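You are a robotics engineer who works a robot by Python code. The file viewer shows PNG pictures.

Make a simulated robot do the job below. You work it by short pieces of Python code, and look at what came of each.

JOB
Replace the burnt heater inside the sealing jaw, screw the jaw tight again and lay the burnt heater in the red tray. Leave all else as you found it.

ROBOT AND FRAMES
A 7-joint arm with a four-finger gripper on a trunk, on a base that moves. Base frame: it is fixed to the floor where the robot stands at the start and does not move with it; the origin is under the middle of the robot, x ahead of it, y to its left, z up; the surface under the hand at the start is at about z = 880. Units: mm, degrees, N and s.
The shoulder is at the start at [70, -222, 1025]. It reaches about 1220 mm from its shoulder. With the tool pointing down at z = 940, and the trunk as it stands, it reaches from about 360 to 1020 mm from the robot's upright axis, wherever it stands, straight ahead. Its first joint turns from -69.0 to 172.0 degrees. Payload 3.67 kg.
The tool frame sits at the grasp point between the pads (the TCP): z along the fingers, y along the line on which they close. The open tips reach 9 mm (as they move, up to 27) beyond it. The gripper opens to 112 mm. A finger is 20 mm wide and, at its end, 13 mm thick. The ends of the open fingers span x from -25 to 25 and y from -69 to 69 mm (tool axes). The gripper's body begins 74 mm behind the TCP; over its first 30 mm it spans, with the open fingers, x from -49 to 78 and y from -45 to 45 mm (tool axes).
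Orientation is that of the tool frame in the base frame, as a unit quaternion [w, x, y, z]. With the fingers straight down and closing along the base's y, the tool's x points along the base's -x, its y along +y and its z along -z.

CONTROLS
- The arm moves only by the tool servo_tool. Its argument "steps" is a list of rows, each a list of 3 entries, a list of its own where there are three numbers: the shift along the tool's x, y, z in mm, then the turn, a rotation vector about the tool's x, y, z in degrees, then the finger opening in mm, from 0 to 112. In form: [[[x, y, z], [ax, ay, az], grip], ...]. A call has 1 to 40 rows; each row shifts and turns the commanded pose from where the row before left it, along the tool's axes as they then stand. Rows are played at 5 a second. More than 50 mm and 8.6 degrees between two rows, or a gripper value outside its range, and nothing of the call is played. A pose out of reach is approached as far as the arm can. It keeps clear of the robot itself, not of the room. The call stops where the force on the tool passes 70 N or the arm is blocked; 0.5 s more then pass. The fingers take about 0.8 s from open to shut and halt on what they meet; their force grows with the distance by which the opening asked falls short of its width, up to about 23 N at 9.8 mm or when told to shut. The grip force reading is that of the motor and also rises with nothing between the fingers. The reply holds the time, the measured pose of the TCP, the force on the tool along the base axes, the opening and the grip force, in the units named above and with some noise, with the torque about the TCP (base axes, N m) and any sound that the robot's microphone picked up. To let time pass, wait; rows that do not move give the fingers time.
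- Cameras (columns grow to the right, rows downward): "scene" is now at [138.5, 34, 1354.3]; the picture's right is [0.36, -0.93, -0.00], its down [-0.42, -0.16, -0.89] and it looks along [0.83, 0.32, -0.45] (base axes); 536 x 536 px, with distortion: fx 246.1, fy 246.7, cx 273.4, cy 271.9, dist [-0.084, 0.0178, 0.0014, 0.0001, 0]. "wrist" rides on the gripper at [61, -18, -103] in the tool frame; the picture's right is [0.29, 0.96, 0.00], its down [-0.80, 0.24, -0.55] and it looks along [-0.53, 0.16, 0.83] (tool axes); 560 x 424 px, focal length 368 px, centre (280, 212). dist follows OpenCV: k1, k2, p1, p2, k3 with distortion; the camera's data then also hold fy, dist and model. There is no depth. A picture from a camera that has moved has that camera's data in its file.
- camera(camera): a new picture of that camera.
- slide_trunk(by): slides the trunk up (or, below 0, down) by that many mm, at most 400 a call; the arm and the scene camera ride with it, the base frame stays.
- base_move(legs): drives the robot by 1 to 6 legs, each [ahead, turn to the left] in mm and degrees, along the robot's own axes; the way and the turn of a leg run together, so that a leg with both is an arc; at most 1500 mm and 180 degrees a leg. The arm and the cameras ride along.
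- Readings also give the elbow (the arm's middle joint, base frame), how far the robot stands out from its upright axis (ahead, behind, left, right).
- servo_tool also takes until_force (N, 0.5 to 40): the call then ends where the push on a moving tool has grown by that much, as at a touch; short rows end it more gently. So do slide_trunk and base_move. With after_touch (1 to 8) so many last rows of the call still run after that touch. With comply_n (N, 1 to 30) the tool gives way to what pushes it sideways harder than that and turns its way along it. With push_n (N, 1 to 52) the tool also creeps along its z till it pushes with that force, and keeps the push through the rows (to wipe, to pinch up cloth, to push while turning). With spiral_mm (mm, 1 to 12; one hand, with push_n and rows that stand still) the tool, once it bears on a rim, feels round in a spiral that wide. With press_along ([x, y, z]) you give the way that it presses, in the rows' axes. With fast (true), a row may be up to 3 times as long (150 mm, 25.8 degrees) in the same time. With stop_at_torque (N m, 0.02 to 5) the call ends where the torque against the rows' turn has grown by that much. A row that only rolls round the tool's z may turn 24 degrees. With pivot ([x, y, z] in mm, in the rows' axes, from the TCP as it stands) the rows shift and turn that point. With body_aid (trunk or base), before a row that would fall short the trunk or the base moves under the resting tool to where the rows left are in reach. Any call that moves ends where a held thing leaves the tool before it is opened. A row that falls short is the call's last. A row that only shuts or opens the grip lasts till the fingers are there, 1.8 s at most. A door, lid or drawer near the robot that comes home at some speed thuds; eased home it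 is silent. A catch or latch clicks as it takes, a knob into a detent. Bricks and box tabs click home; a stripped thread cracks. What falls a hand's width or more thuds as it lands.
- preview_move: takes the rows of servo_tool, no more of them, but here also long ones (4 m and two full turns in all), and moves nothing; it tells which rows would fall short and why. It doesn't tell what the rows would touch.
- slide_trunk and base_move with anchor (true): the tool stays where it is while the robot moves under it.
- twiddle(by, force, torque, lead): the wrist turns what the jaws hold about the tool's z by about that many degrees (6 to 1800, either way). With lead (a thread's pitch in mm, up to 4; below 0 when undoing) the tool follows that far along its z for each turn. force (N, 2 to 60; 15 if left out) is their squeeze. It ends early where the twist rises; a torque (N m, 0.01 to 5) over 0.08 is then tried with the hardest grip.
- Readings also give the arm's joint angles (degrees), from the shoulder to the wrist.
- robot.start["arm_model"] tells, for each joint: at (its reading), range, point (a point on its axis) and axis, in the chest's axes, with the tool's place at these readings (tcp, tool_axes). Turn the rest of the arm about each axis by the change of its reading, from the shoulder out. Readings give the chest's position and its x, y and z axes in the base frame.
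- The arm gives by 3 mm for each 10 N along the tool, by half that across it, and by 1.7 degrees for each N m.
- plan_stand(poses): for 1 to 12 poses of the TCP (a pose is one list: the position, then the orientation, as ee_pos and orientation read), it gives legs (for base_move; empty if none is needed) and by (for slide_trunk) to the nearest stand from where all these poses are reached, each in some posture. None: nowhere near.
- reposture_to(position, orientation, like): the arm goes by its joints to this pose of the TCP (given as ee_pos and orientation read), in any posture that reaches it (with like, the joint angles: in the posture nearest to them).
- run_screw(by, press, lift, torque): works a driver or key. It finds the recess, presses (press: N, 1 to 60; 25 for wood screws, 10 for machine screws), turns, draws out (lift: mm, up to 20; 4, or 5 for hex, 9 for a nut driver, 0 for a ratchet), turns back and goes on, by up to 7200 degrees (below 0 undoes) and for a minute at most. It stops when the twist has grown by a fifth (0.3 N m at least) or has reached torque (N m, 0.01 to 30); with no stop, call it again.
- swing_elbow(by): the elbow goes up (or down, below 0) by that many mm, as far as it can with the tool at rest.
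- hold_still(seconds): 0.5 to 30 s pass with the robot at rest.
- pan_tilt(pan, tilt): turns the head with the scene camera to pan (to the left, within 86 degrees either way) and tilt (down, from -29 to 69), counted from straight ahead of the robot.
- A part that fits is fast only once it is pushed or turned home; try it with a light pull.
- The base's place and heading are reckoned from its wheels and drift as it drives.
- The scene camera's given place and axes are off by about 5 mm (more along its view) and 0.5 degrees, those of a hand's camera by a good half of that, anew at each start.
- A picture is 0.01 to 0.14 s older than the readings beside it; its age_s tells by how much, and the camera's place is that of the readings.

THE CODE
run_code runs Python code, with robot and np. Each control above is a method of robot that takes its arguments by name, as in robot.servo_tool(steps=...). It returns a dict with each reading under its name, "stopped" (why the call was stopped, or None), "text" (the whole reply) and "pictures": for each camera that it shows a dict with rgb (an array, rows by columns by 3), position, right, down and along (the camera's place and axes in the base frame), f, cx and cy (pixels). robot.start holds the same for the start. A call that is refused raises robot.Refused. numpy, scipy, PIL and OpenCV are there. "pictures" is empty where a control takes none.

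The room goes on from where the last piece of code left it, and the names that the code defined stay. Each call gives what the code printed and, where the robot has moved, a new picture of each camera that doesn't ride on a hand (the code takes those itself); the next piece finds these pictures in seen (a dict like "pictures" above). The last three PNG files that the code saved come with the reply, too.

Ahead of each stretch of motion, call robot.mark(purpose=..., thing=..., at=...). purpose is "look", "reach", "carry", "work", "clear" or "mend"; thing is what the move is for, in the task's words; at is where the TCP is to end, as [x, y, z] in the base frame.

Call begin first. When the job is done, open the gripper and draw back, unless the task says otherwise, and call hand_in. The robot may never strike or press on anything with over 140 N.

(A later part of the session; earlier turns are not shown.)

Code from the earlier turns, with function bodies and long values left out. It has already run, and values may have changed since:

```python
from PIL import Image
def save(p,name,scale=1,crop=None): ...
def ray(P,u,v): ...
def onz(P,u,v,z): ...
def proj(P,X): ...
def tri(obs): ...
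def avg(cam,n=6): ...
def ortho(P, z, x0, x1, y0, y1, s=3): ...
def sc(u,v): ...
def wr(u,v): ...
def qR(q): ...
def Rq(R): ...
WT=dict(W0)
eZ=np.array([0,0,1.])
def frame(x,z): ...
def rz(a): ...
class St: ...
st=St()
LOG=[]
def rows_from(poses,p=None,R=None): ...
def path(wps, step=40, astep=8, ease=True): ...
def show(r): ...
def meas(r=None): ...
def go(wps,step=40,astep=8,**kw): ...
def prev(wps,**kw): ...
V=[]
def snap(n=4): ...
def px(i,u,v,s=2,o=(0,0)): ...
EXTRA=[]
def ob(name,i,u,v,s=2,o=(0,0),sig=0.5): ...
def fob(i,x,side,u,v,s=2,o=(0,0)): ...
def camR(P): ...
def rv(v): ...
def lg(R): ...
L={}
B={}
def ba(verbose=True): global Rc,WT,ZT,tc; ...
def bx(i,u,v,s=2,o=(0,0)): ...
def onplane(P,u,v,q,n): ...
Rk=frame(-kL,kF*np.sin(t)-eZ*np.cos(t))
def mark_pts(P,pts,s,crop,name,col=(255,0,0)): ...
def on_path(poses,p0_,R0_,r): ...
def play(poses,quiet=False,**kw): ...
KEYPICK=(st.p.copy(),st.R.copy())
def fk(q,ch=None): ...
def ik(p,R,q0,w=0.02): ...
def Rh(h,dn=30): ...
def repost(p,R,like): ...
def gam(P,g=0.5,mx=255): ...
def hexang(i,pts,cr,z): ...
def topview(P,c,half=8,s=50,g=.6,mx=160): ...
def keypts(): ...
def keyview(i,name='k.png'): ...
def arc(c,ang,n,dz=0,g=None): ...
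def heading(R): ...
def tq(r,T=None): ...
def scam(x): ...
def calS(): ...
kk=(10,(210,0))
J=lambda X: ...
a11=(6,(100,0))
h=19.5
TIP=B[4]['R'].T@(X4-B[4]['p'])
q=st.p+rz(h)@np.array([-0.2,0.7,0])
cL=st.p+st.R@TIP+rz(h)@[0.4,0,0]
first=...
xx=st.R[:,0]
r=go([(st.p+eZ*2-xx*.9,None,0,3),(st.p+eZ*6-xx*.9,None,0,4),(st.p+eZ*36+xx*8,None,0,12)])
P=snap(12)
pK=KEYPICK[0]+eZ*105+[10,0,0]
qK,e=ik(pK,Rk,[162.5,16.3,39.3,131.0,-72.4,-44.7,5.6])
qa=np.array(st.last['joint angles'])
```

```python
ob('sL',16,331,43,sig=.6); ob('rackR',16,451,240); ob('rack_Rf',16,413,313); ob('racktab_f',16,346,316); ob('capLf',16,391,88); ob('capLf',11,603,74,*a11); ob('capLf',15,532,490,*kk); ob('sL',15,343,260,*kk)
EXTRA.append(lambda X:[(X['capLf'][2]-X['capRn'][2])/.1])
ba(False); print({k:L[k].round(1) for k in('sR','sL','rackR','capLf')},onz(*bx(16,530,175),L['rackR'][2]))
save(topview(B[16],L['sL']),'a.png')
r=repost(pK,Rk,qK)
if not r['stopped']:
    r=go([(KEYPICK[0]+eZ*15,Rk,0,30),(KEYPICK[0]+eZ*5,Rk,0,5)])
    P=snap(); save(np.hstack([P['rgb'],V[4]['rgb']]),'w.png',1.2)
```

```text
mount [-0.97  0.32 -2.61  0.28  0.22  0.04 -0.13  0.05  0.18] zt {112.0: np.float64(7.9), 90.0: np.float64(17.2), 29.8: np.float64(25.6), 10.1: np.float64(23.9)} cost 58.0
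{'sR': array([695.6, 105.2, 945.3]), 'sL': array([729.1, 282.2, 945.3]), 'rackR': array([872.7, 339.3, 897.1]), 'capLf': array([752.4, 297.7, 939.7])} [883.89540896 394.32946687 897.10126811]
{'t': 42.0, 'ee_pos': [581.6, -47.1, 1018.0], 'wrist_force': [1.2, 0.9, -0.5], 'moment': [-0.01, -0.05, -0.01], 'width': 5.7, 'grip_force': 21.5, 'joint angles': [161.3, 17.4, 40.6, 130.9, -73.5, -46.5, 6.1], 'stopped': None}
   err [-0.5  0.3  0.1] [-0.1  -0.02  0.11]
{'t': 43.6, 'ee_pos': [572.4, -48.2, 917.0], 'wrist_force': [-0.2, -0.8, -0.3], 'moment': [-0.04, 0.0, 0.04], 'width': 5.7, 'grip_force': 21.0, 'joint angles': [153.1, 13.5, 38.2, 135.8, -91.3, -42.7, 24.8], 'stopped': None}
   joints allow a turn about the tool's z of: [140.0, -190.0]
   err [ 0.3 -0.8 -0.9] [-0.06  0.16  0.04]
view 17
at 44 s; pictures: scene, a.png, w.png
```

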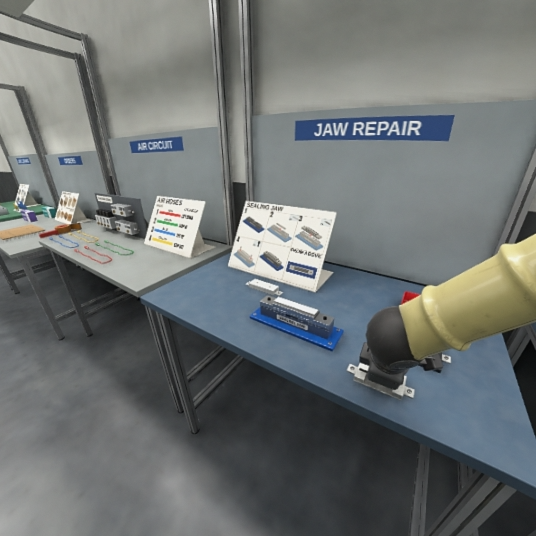

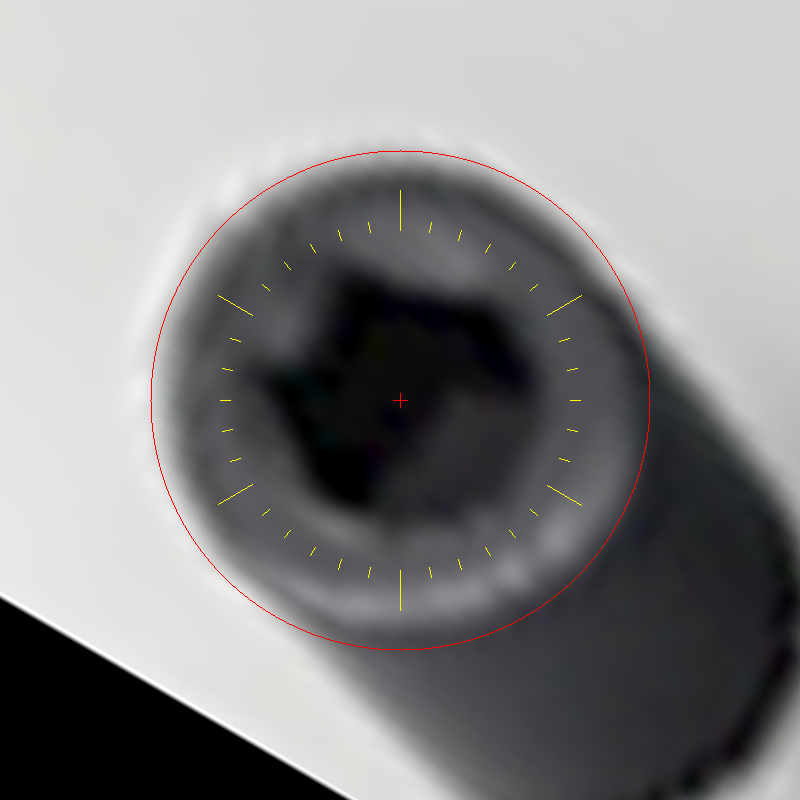

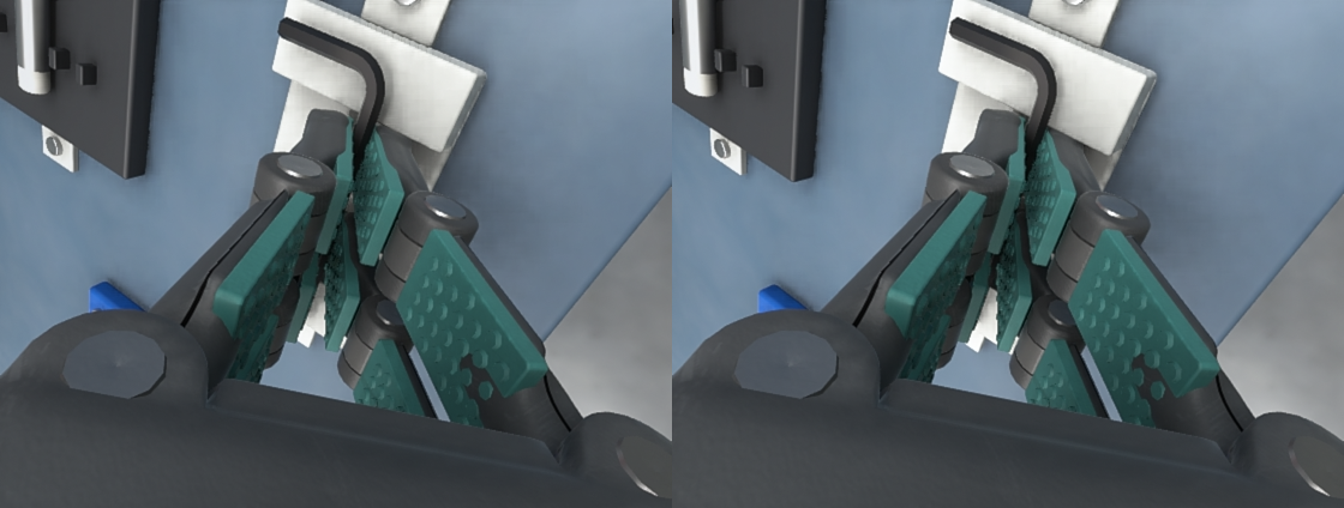

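```python
r=go([(st.p-eZ*5.5,Rk,0,1.5)],until_force=2.5)
KEYPUT=(st.p.copy(),meas())
robot.mark(purpose='clear',thing='hex key',at=list(st.p-Rk[:,2]*20))
q=st.p.copy()
r=play([(q-Rk[:,2]*.3,Rk,6),(q-Rk[:,2]*1.5,Rk,10),(q-Rk[:,2]*2,Rk,10),(q-Rk[:,2]*5,Rk,10),(q-Rk[:,2]*10,Rk,10),(q-Rk[:,2]*16,Rk,10)])
P=snap(); save(np.hstack([P['rgb'],V[3]['rgb']]),'w.png',1.2)
def Rd(th): return frame([np.cos(np.radians(th)),np.sin(np.radians(th)),0],[0,0,-1])
sR=L['sR'].copy(); sL=L['sL'].copy(); eL=(sL-sR)/np.linalg.norm(sL-sR); eL[2]=0; eF=np.cross(eL,eZ); TH=np.degrees(np.arctan2(-eL[1],-eL[0]))%360; print(TH)
GR=np.array([-16.,0,0]); GL=np.array([16.,0,0])
R1=Rd(TH-88)
prev([(st.p+[-5,10,75],Rk,30),(sR+eZ*75-R1@GR,R1,30),(sR+eZ*20-R1@GR,R1,30)])
```

```text
{'t': 45.1, 'ee_pos': [572.2, -48.8, 914.1], 'wrist_force': [-0.7, -0.4, 1.1], 'moment': [-0.02, -0.02, 0.0], 'width': 5.7, 'grip_force': 21.5, 'joint angles': [152.9, 13.2, 38.0, 135.8, -91.9, -42.6, 25.4], 'stopped': "stopped in row 4: the force on the tool changed by as much as was asked; the commanded pose now lies on the row's line, as far along as the tool got"}
   joints allow a turn about the tool's z of: [140.0, -190.0] | stopped in row 4: the force on the tool changed by as much as was asked; the commanded pose now lies on the row's line, as far along as the tool got
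   err [ 0.1 -1.4  1.7] [-0.28  0.02  0.15]
{'t': 46.8, 'ee_pos': [564.4, -46.3, 927.8], 'wrist_force': [0.3, -0.1, 0.9], 'moment': [0.01, 0.0, -0.02], 'width': 10.0, 'grip_force': 0.1, 'joint angles': [154.6, 13.6, 38.9, 136.4, -89.4, -43.0, 23.9], 'stopped': None}
   joints allow a turn about the tool's z of: [160.0, -190.0]
   err [ 0.2 -0.2 -0.2] [-0.28  0.02  0.15]
view 18
259.2574616831732
every row is in reach
at 47 s; pictures: scene, w.png
```

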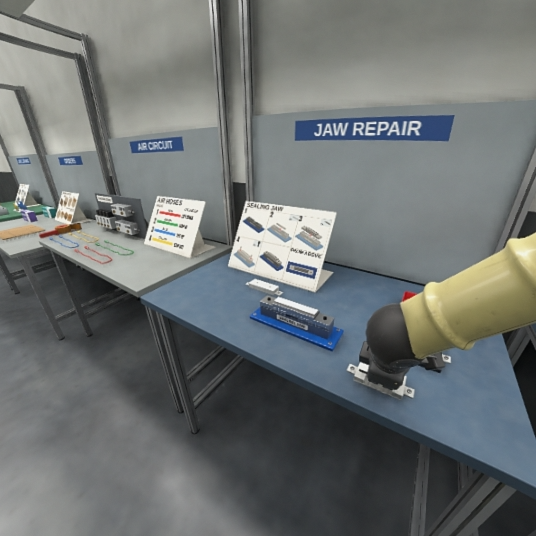

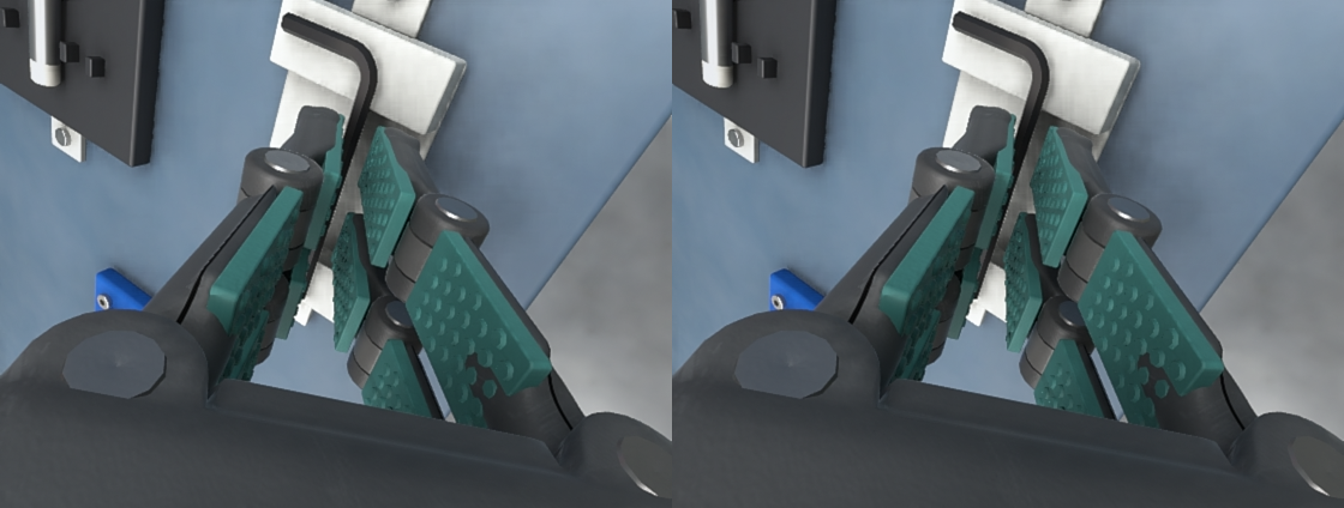

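```python
from math import comb
def curve(ctrl,R1=None,g=None,step=38,astep=8,r0=0.0,r1=1.0,g0=0.0):
    R1=st.R if R1 is None else R1; g=st.g if g is None else g
    Pn=np.array([st.p]+[np.array(c,float) for c in ctrl]); k=len(Pn)-1; ts=np.linspace(0,1,400)
    X=sum(comb(k,i)*((1-ts)**(k-i)*ts**i)[:,None]*Pn[i] for i in range(k+1))
    s=np.concatenate([[0],np.cumsum(np.linalg.norm(np.diff(X,axis=0),axis=1))]); w=lg(R1@st.R.T)
    for n in range(2,41):
        v=np.minimum(1,np.minimum(np.arange(1,n+1),np.arange(n,0,-1))/2.5); u=np.cumsum(v)/v.sum(); ur=np.clip((u-r0)/(r1-r0),0,1)
        if (v/v.sum()).max()*s[-1]<=step and np.diff(np.concatenate([[0],ur])).max()*np.linalg.norm(w)<=astep: break
    return [(np.array([np.interp(a*s[-1],s,X[:,j]) for j in range(3)]),rv(w*b)@st.R,g if a>=g0 else st.g) for a,b in zip(u,ur)]
tgt=sR+eZ*42-R1@GR
robot.mark(purpose='reach',thing='right screw',at=list(sR+eZ*21-R1@GR))
ps=curve([st.p+[0,10,100],tgt+eZ*60,tgt],R1,30,r0=.1,r1=.95,g0=.2); print(len(ps))
r=play(ps)
P=snap(8); save(P,'w.png',2); save(gam(P,.7,230),'a.png',6,(200,70,390,250))
```

```text
16
{'t': 50.3, 'ee_pos': [679.4, 107.7, 987.1], 'wrist_force': [0.4, -0.2, 0.6], 'moment': [0.01, 0.01, -0.03], 'width': 29.8, 'grip_force': 0.1, 'joint angles': [143.6, 2.3, 42.5, 97.2, -29.7, -59.1, 60.6], 'stopped': None}
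   joints allow a turn about the tool's z of: [90.0, -260.0]
   err [-0.4  0.  -0.2] [0.01 0.11 0.14]
view 19
at 50 s; pictures: scene, w.png, a.png
```

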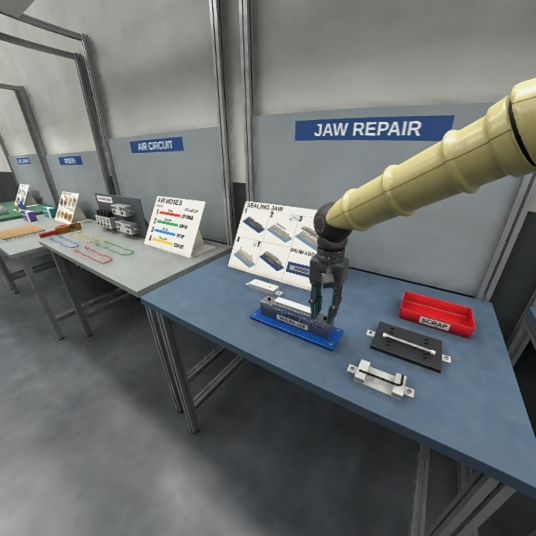

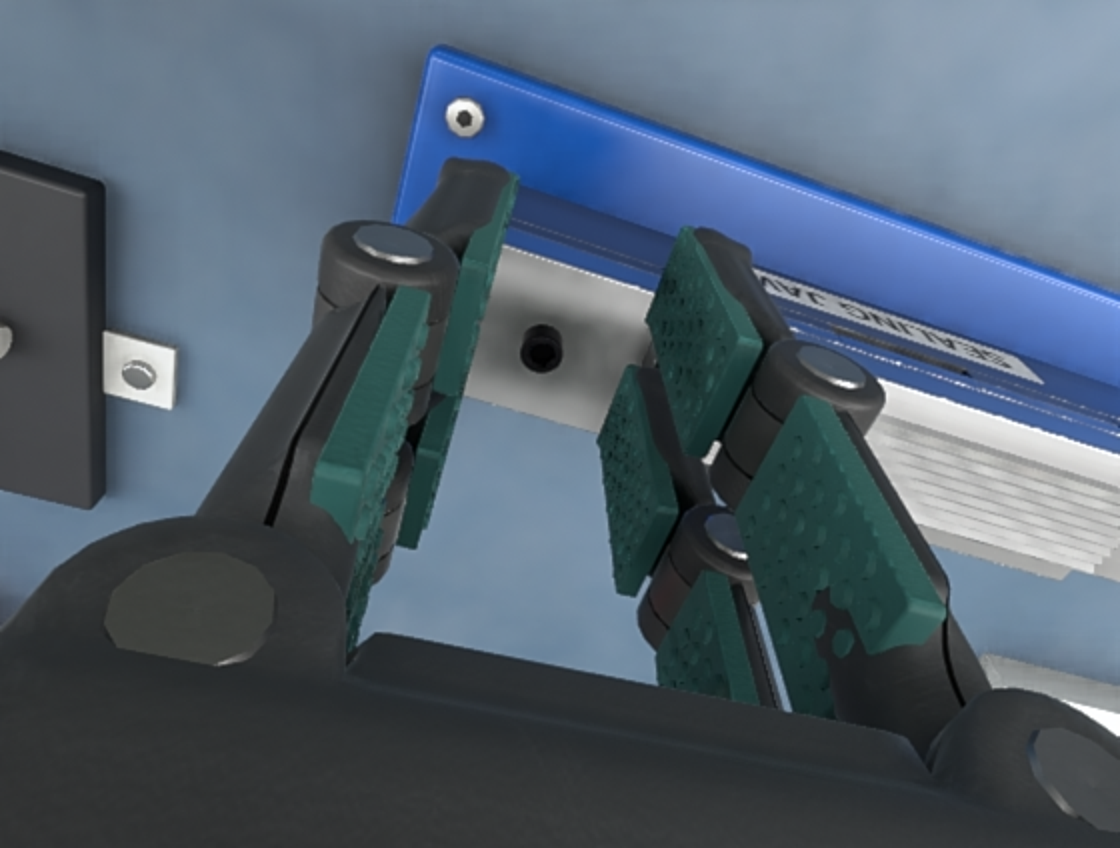

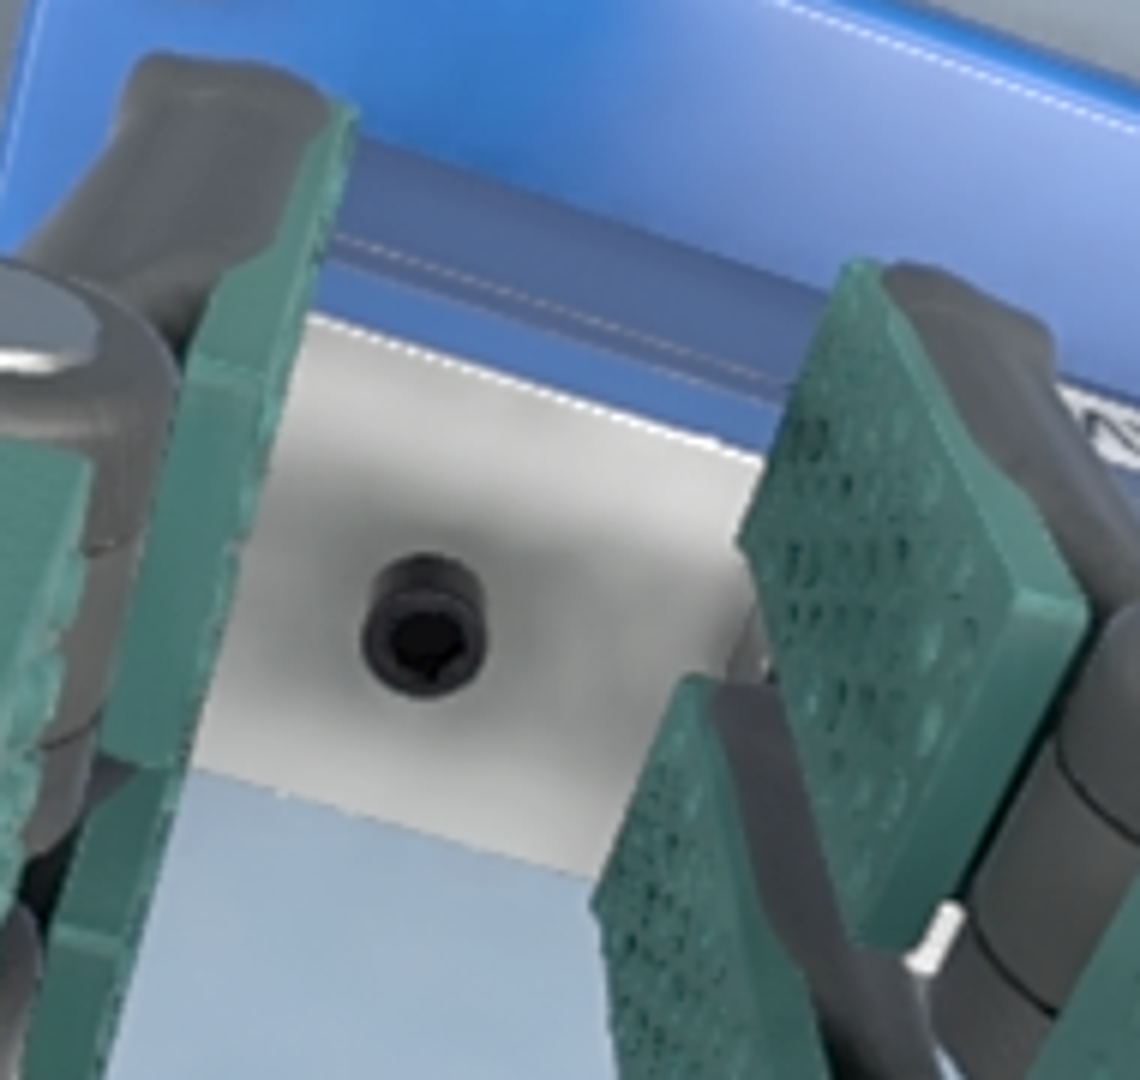

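```python
a19=(6,(200,70))
ob('sR',19,425,645,*a19,sig=.3); ob('pb_n',19,464,119); ob('btab_n',19,177,349); ob('btab_f',19,173,409)
ba(False); print({k:L[k].round(1) for k in('sR','sL','capRn')}, B[19]['p']-V[19]['cp'], B[19]['R'].T@(L['sR']-B[19]['p']))
sR=L['sR'].copy(); sL=L['sL'].copy()
q=sR-R1@GR
r=go([(q+eZ*29,R1,15,7)]); 
r=go([(q+eZ*17,R1,15,2)],until_force=3)
P=snap(6); save(gam(P,.7,230),'a.png',6,(200,70,390,250))
```

```text
mount [-0.91  0.41 -2.42  0.31  0.19  0.07 -0.13  0.05  0.17] zt {112.0: np.float64(8.1), 90.0: np.float64(17.4), 29.8: np.float64(25.7), 10.1: np.float64(24.0)} cost 59.9
{'sR': array([695.8, 105.3, 945.2]), 'sL': array([729.3, 282.3, 945.2]), 'capRn': array([672.9,  89.5, 939.6])} [-0.26704239  0.13864964  0.17885711] [-16.44971144   0.09380368  42.27408053]
{'t': 51.1, 'ee_pos': [679.8, 108.0, 974.8], 'wrist_force': [0.0, 0.0, -0.3], 'moment': [-0.02, -0.02, 0.02], 'width': 14.7, 'grip_force': 0.1, 'joint angles': [143.1, 1.9, 42.0, 97.7, -30.0, -57.8, 60.8], 'stopped': None}
   joints allow a turn about the tool's z of: [90.0, -260.0]
   err [-0.1  0.3  0.6] [-0.   -0.    0.14]
{'t': 52.8, 'ee_pos': [680.9, 107.7, 966.9], 'wrist_force': [0.4, 0.3, -0.2], 'moment': [-0.03, 0.01, -0.01], 'width': 14.7, 'grip_force': 0.0, 'joint angles': [142.7, 1.6, 41.6, 97.9, -30.1, -57.0, 60.8], 'stopped': "stopped in row 6: the force on the tool changed by as much as was asked; the commanded pose now lies on the row's line, as far along as the tool got"}
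   joints allow a turn about the tool's z of: [90.0, -260.0] | stopped in row 6: the force on the tool changed by as much as was asked; the commanded pose now lies on the row's line, as far along as the tool got
   err [ 1.  -0.   4.7] [-0.   -0.    0.14]
view 20
at 53 s; pictures: scene, a.png
```

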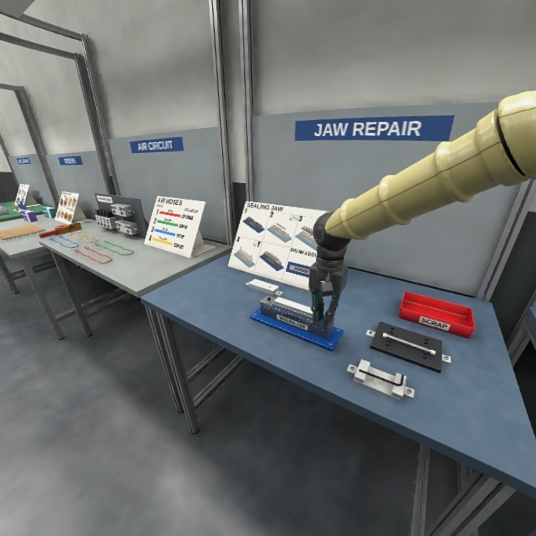

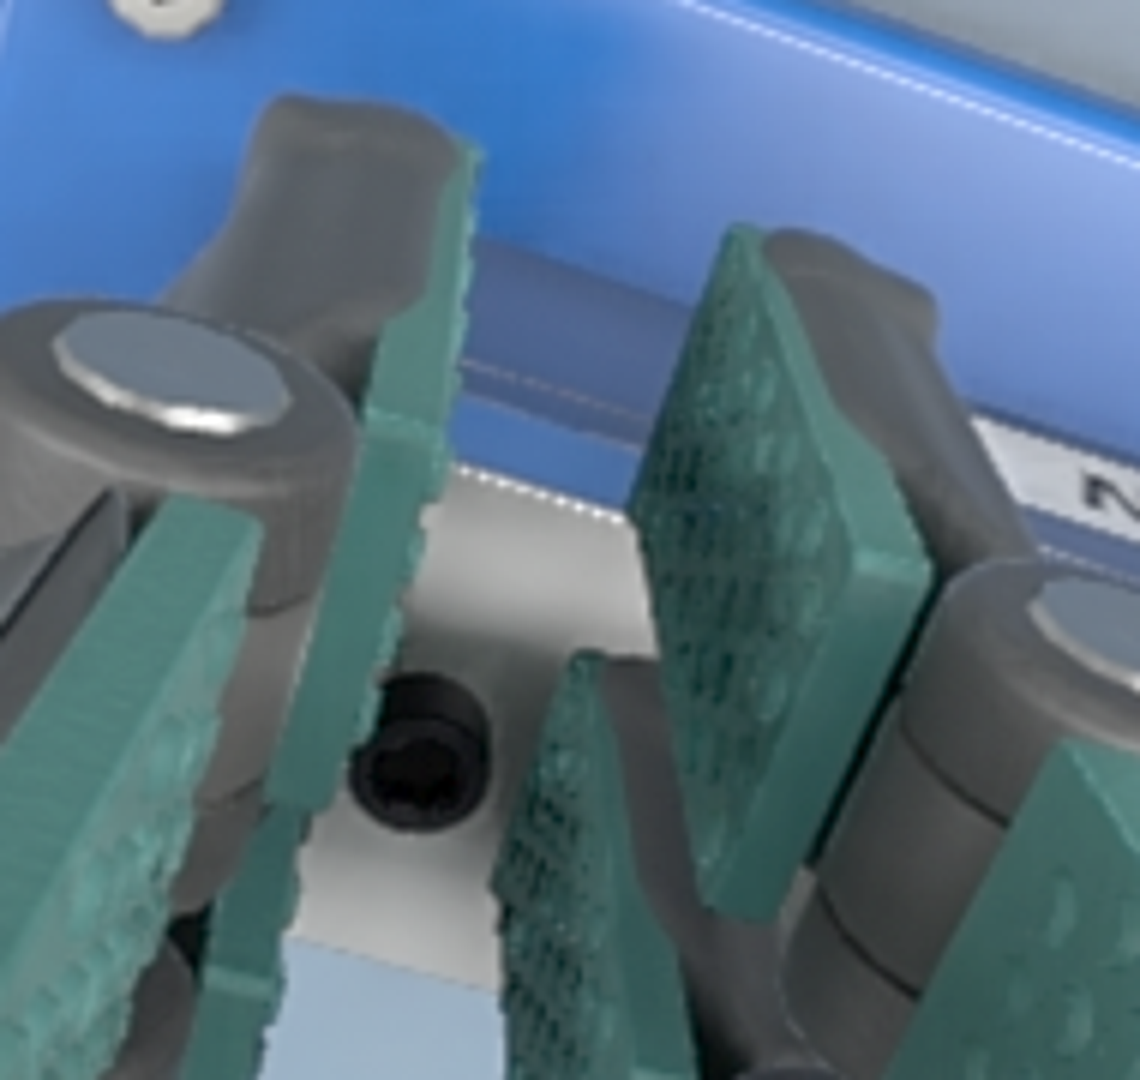

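```python
def raw(rows,pivot=None,quiet=True,**kw):
    # rows about a pivot; keeps the commanded pose
    poses=[];p,R=st.p.copy(),st.R.copy(); pv=np.zeros(3) if pivot is None else np.array(pivot,float)
    for s_,w,g in rows:
        c=p+R@pv+R@np.array(s_,float); R=R@rv(np.array(w,float)); p=c-R@pv; poses.append((p,R,g))
    if pivot is not None: kw['pivot']=[float(v) for v in pivot]
    r=robot.servo_tool(steps=[[[float(v) for v in a],[float(v) for v in b],float(g)] for a,b,g in rows],**kw); st.last=r; LOG.append(r)
    if r['stopped']: st.p,st.R,st.g=on_path(poses,st.p,st.R,r)
    else: st.p,st.R,st.g=poses[-1]
    if not quiet or r['stopped']: show(r)
    return r
def brief(r,G):
    p,R=meas(r); F=np.array(r.get('mean force',r['wrist_force'])); M=np.array(r['moment'])-np.cross(R@(G+[0,0,23])/1000,F)
    snd=[l for l in r['text'].split('\n') if 'sound' in l or 'heard' in l]
    print('t',r['t'],'th %.0f'%(np.degrees(np.arctan2(R[1,0],R[0,0]))%360),'pivot',(p+R@G).round(1),'cmd',(st.p+st.R@G).round(1),'F',F.round(1),'Mz %.2f'%M[2],'w',r['width'],r['grip_force'],snd)
Z3=[0,0,0]
robot.mark(purpose='work',thing='right screw: spin it out with the fingers',at=list(st.p))
r=raw([([0,0,-0.5],Z3,15),(Z3,Z3,0),(Z3,Z3,0)]); brief(r,GR)
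for k in range(2):
    r=raw([([0,0,-0.06],[0,0,-22],0)]*4,pivot=GR,stop_at_torque=0.6); brief(r,GR)
    if r['stopped']: break
P=snap(6); save(gam(P,.7,230),'a.png',6,(200,70,390,250))
```

```text
t 53.6 th 171 pivot [696.8 105.1 967.2] cmd [695.8 105.3 967.4] F [-0.7 -0.1  0.6] Mz 0.02 w 10.1 23.1 []
Traceback (most recent call last):
  File "code38", line 21, in <module>
    r=raw([([0,0,-0.06],[0,0,-22],0)]*4,pivot=GR,stop_at_torque=0.6); brief(r,GR)
  File "code38", line 8, in raw
    r=robot.servo_tool(steps=[[[float(v) for v in a],[float(v) for v in b],float(g)] for a,b,g in rows],**kw); st.last=r; LOG.append(r)
Refused: row 1 steps farther than a row can; nothing moved
at 54 s; pictures: scene
```

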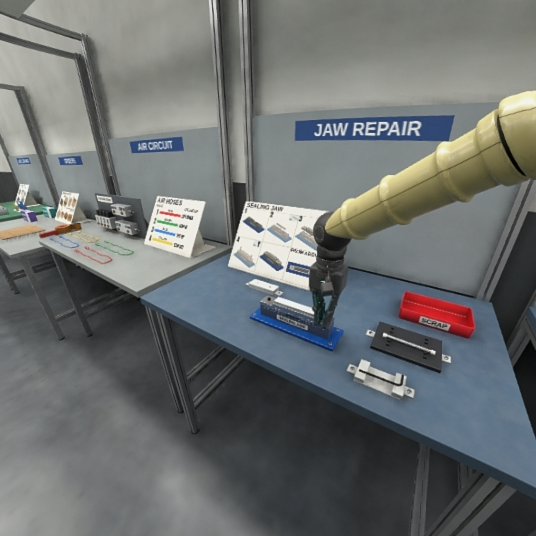

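```python
for k in range(2):
    r=raw([([0,0,-0.022],[0,0,-8],0)]*11,pivot=GR,stop_at_torque=0.6); brief(r,GR)
    if r['stopped']: break
show(r)
P=snap(6); save(gam(P,.7,230),'a.png',6,(200,70,390,250))
```

```text
t 56.2 th 259 pivot [695.1 106.8 967.6] cmd [695.8 105.3 967.7] F [0.1 3.9 0.1] Mz 0.01 w 10.1 22.9 []
t 58.8 th 347 pivot [695.7 105.2 968.2] cmd [695.8 105.3 967.9] F [0.  2.7 0.8] Mz 0.05 w 8.8 22.2 []
{'t': 58.8, 'ee_pos': [711.3, 101.7, 968.1], 'wrist_force': [0.0, 2.7, 0.8], 'moment': [0.06, 0.04, 0.01], 'width': 8.8, 'grip_force': 22.2, 'joint angles': [119.4, 16.2, 70.7, 93.7, -61.8, -79.1, -97.5], 'stopped': None}
   joints allow a turn about the tool's z of: [270.0, -80.0]
view 21
at 59 s; pictures: scene, a.png
```

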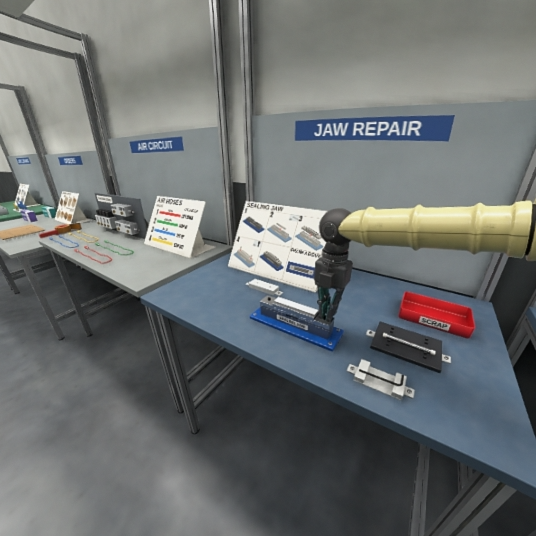

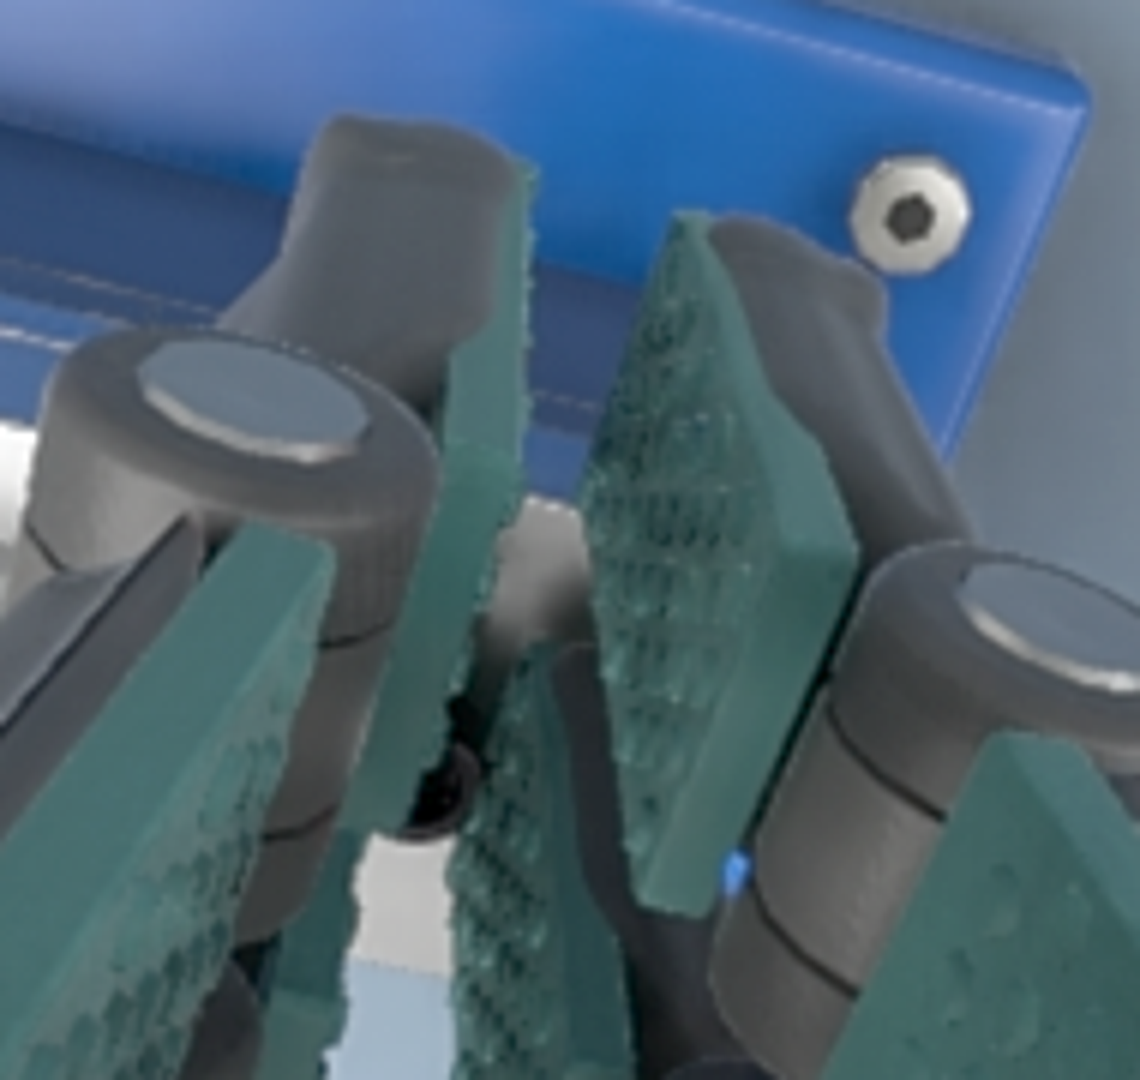

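```python
print(st.last['elbow'])
sh=st.R.T@np.array([0,0.5,0])
r=raw([(sh,Z3,15),(Z3,Z3,15)]); brief(r,GR)
P=snap(8); ia=len(V)-1
PROF=[12,22,25,25,25,25,25,17]
r=raw([(Z3,[0,0,a],15) for a in PROF],pivot=GR,fast=True); brief(r,GR); print(r['elbow'],r['joint angles'])
P=snap(8); ib=len(V)-1
def crops(ids,crop=(240,165,300,220),s=8,name='a.png',g=.6,mx=200):
    save(np.hstack([np.array(Image.fromarray(gam(V[i],g,mx)['rgb']).crop(crop).resize(((crop[2]-crop[0])*s,(crop[3]-crop[1])*s),Image.BICUBIC)) for i in ids]),name)
crops([20,ia,ib])
```

```text
[516.2, -332.7, 1262.7]
t 59.5 th 347 pivot [696.2 104.4 966.9] cmd [695.8 105.8 967.9] F [-0.5 -0.3  0.1] Mz -0.03 w 15.3 0.0 []
view 22
t 61.7 th 171 pivot [695.8 104.8 968.4] cmd [695.8 105.8 967.9] F [0.3 0.6 0.2] Mz 0.07 w 15.3 0.0 []
[409.5, -215.9, 1418.0] [142.4, 2.1, 42.2, 98.0, -30.8, -57.3, 61.3]
view 23
at 62 s; pictures: scene, a.png
```

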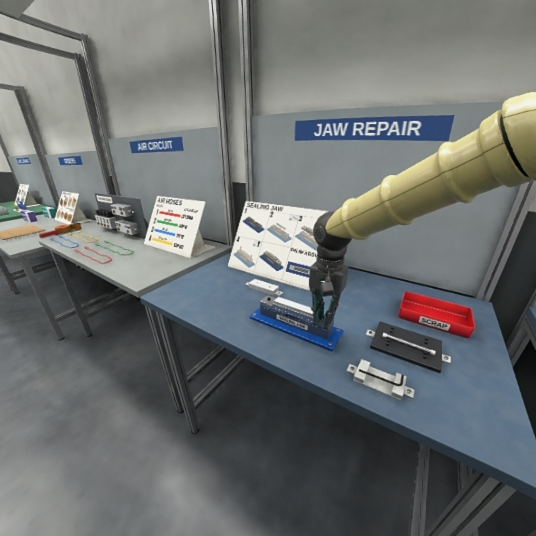

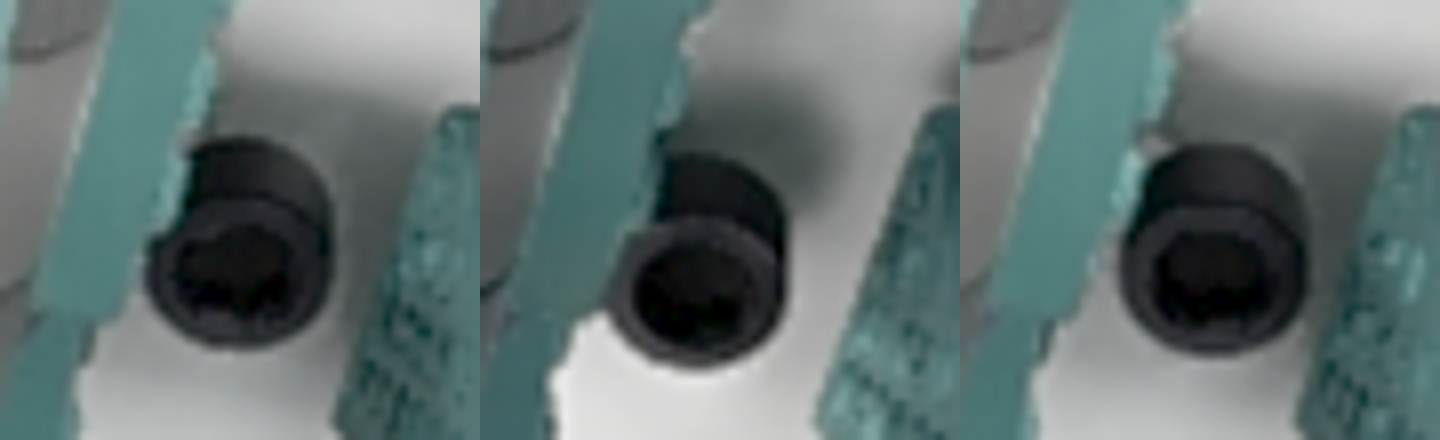

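```python
from scipy.ndimage import map_coordinates, gaussian_filter1d
ZC=939.6
def headh(i,G):
    P=V[i]; zt=P['cp'][2]-ZC; xs=np.arange(G[0]+2,G[0]-27,-0.05)
    prof=[]
    for y in(0.5,1.0,1.5):
        uv=proj(WT,np.stack([xs,np.full_like(xs,y),np.full_like(xs,zt)],1))
        prof.append(np.stack([map_coordinates(P['rgb'][:,:,c].astype(float),[uv[:,1],uv[:,0]],order=1) for c in range(3)],1))
    prof=np.mean(prof,0); lum=prof.mean(1)
    k=np.where(lum<60)[0]; k=k[-1]; top=lum[k:k+40].max(); k=k+np.argmax(lum[k:]>(top+20)/2)
    bl=gaussian_filter1d(prof[:,2]-prof[:,0],8,order=1); m=np.where(xs<G[0]-16)[0]; e=m[np.argmax(bl[m])]
    xc=xs[e]+20; xh=xc-4.8
    zh=tc[2]+(zt-tc[2])*(xh-tc[0])/(xs[k]-tc[0])
    return round(zt-zh,2),round(xc,2)
print([headh(i,GR) for i in(20,22,23)])
def stroke(G,sgn=-1,dz=0.49,pull=0.0,back=True,prof=PROF):
    tot=sum(prof)
    r=raw([(Z3,Z3,0)]+[([0,0,(sgn*dz-pull)*a/tot],[0,0,sgn*a],0) for a in prof],pivot=G,fast=True); brief(r,G)
    if r['stopped'] or not back: return r
    r2=raw([(Z3,Z3,15)]+[([0,0,pull*a/tot],[0,0,-sgn*a],15) for a in prof],pivot=G,fast=True)
    if r2['stopped']: return r2
    P=snap(3); print('    head',headh(len(V)-1,G),r2['wrist_force'],r2['t']); return r
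for k in range(3):
    r=stroke(GR)
    if r['stopped'] or np.linalg.norm(r['wrist_force'])>12: break
crops([23,len(V)-2,len(V)-1])
```

```text
[(np.float64(5.93), np.float64(-15.15)), (np.float64(6.15), np.float64(-17.0)), (np.float64(6.47), np.float64(-15.65))]
t 64.2 th 347 pivot [695.  105.6 967.8] cmd [695.8 105.8 968.4] F [-0.7  2.5 -0.1] Mz -0.02 w 9.0 23.2 []
view 24
    head (np.float64(6.83), np.float64(-16.1)) [0.3, -0.3, -1.0] 66.8
t 69.3 th 347 pivot [696.4 105.5 968.6] cmd [695.8 105.8 968.9] F [-4.9  0.5  1.6] Mz -0.01 w 9.0 23.0 []
view 25
    head (np.float64(7.4), np.float64(-15.05)) [-0.5, 0.2, -0.5] 72.8
t 75.4 th 347 pivot [693.9 104.9 969.1] cmd [695.8 105.8 969.4] F [-2.2  1.3  2. ] Mz -0.01 w 8.9 22.7 []
view 26
    head (np.float64(7.78), np.float64(-16.1)) [-0.2, 0.3, 0.3] 78.1
at 78 s; pictures: scene, a.png
```

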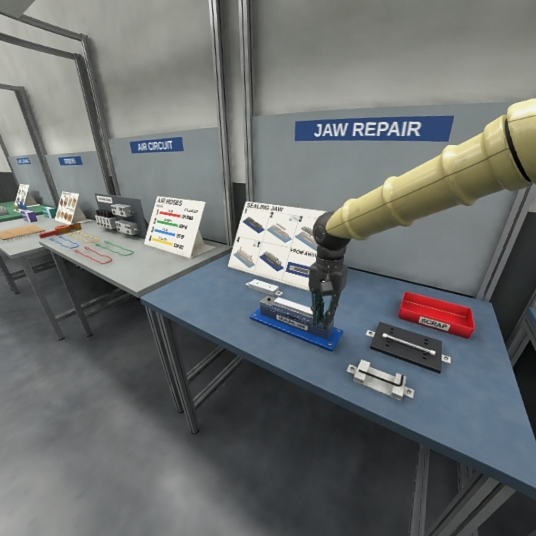

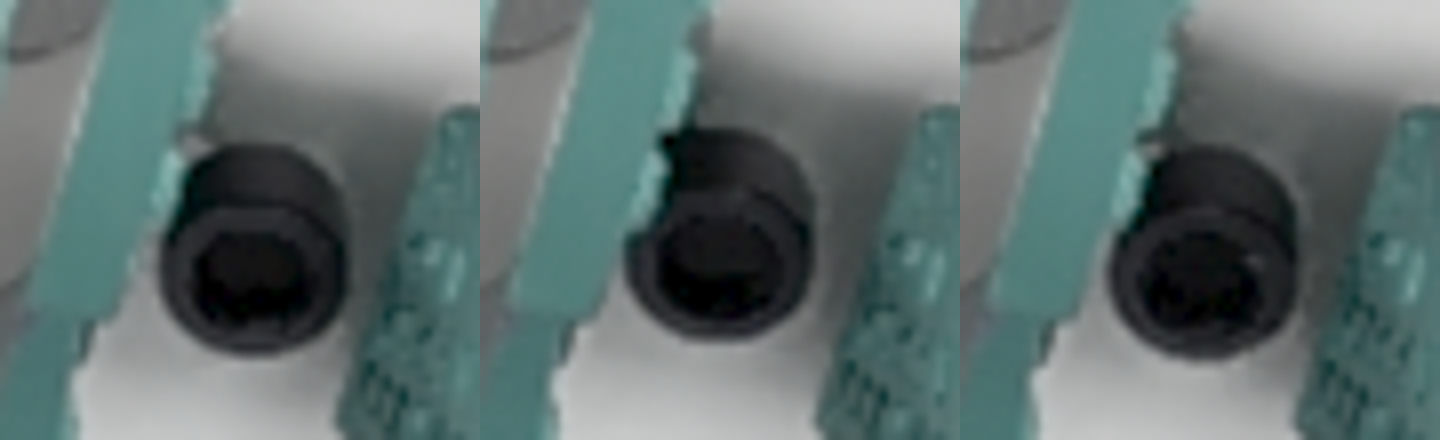

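```python
def stroke(G,sgn=-1,dz=0.47,sink=0.0,back=True,prof=PROF):
    tot=sum(prof)
    r=raw([(Z3,Z3,0)]+[([0,0,sgn*dz*a/tot],[0,0,sgn*a],0) for a in prof],pivot=G,fast=True); brief(r,G)
    if r['stopped'] or not back: return r,None
    r2=raw([(Z3,Z3,15)]+[([0,0,sink*a/tot],[0,0,-sgn*a],15) for a in prof],pivot=G,fast=True)
    if r2['stopped']: return r2,None
    P=snap(3); hh=headh(len(V)-1,G); print('    head',hh[0],hh[1],r2['wrist_force']); return r,hh[0]
HR=[5.93,6.47,6.83,7.4,7.78]
for k in range(13):
    r,hh=stroke(GR,sink=0.45 if k<3 else 0)
    if r['stopped'] or np.linalg.norm(r['wrist_force'])>12: break
    HR.append(hh)
    if HR[-1]-HR[-2]<0.15 and HR[-1]-HR[-3]<0.6: break
print(HR)
crops([26,len(V)-2,len(V)-1],crop=(240,160,300,220))
```

```text
t 80.6 th 347 pivot [695.7 105.7 969.8] cmd [695.8 105.8 969.8] F [0.  0.2 0.5] Mz 0.00 w 8.8 22.8 []
view 27
    head 8.31 -15.95 [0.4, -0.6, -0.3]
t 86.0 th 347 pivot [695.6 105.1 970.7] cmd [695.8 105.8 969.9] F [1.1 0.1 0. ] Mz 0.01 w 8.8 22.9 []
view 28
    head 8.75 -15.95 [-0.1, 0.3, 0.1]
t 91.7 th 348 pivot [695.3 105.9 970. ] cmd [695.8 105.8 969.9] F [-5.  -0.6 -0.6] Mz -0.01 w 8.9 22.7 []
view 29
    head 9.3 -15.65 [0.0, -0.1, -0.2]
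t 98.0 th 348 pivot [696.7 105.4 970.7] cmd [695.8 105.8 969.9] F [-2.4  0.9 -0.2] Mz 0.03 w 10.0 23.7 []
view 30
    head 9.75 -15.75 [-0.8, -0.1, 0.4]
t 103.1 th 347 pivot [695.2 105.3 970.2] cmd [695.8 105.8 970.4] F [-0.7  1.   0.1] Mz -0.03 w 9.5 23.1 []
view 31
    head 9.95 -15.0 [0.1, -0.1, -0.1]
t 108.4 th 347 pivot [695.8 105.  972.6] cmd [695.8 105.8 970.8] F [-1.   0.2  0.8] Mz -0.02 w 9.9 22.7 []
view 32
    head 10.27 -15.65 [0.0, -1.5, -0.1]
t 113.7 th 347 pivot [695.9 104.6 972.4] cmd [695.8 105.8 971.3] F [ 1.2  0.9 -0.4] Mz -0.00 w 9.5 22.8 []
view 33
    head 9.74 -15.45 [-0.3, -0.6, -0.8]
[5.93, 6.47, 6.83, 7.4, 7.78, np.float64(8.31), np.float64(8.75), np.float64(9.3), np.float64(9.75), np.float64(9.95), np.float64(10.27), np.float64(9.74)]
at 116 s; pictures: scene, a.png
```

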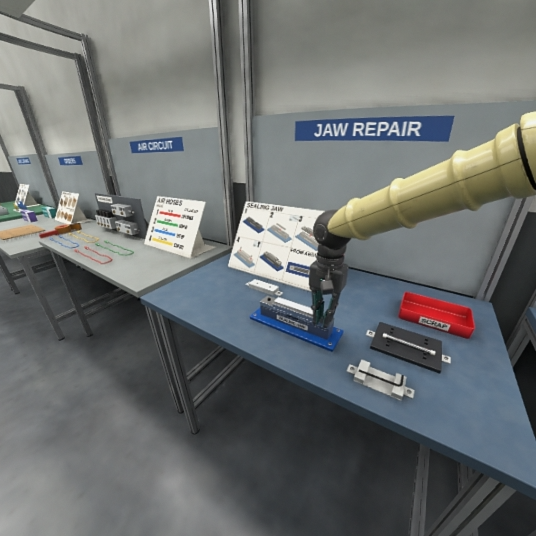

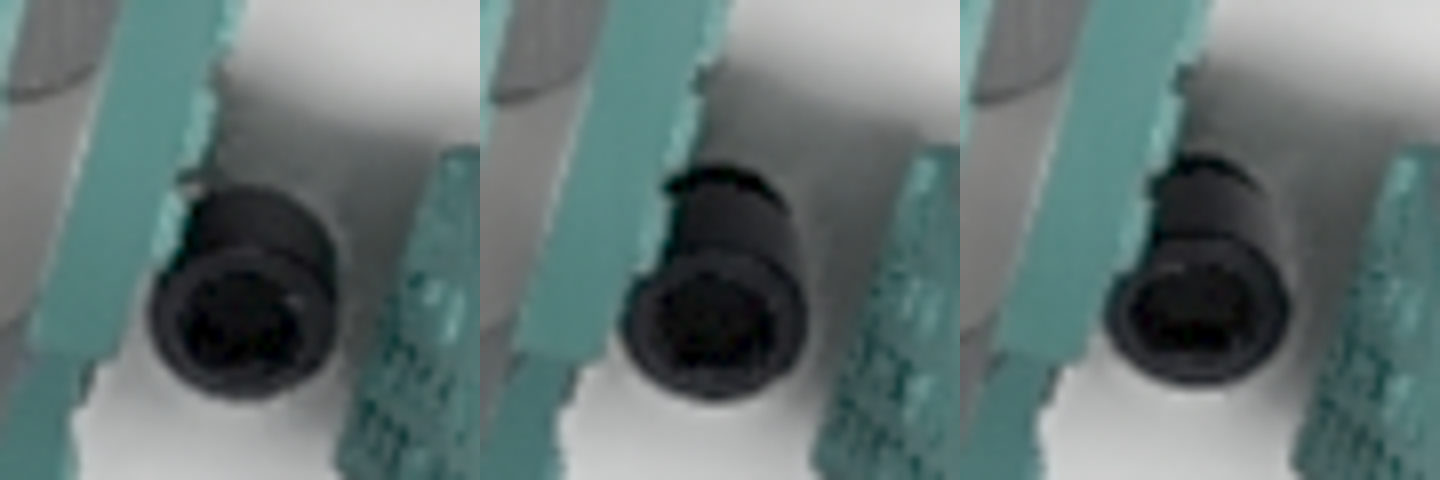

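```python
q=sL-R1@GL; q[2]=967.6
robot.mark(purpose='reach',thing='left screw',at=list(q))
ps=path([(st.p+eZ*14,R1,15,7)]); sv=st.p.copy(); st.p=ps[-1][0]
ps+=curve([st.p+eZ*25,q+eZ*45,q+eZ*12],R1,15,step=36); st.p=sv
r=play(ps)
P=snap(6); i=len(V)-1
Q=dict(WT); Q['rgb']=gam(P,.7,230)['rgb']
_=mark_pts(Q,[st.R.T@(sL-st.p)],6,(200,50,390,230),'a.png')
```

```text
{'t': 118.7, 'ee_pos': [745.9, 279.4, 977.7], 'wrist_force': [0.3, -0.3, 0.0], 'moment': [0.02, -0.01, 0.02], 'width': 14.7, 'grip_force': 0.1, 'joint angles': [129.7, -10.9, 51.4, 70.4, -33.6, -70.8, 64.9], 'stopped': None}
   joints allow a turn about the tool's z of: [50.0, -250.0]
   err [ 0.8 -0.5 -1.9] [0.02 0.23 0.14]
view 34
at 119 s; pictures: scene, a.png
```

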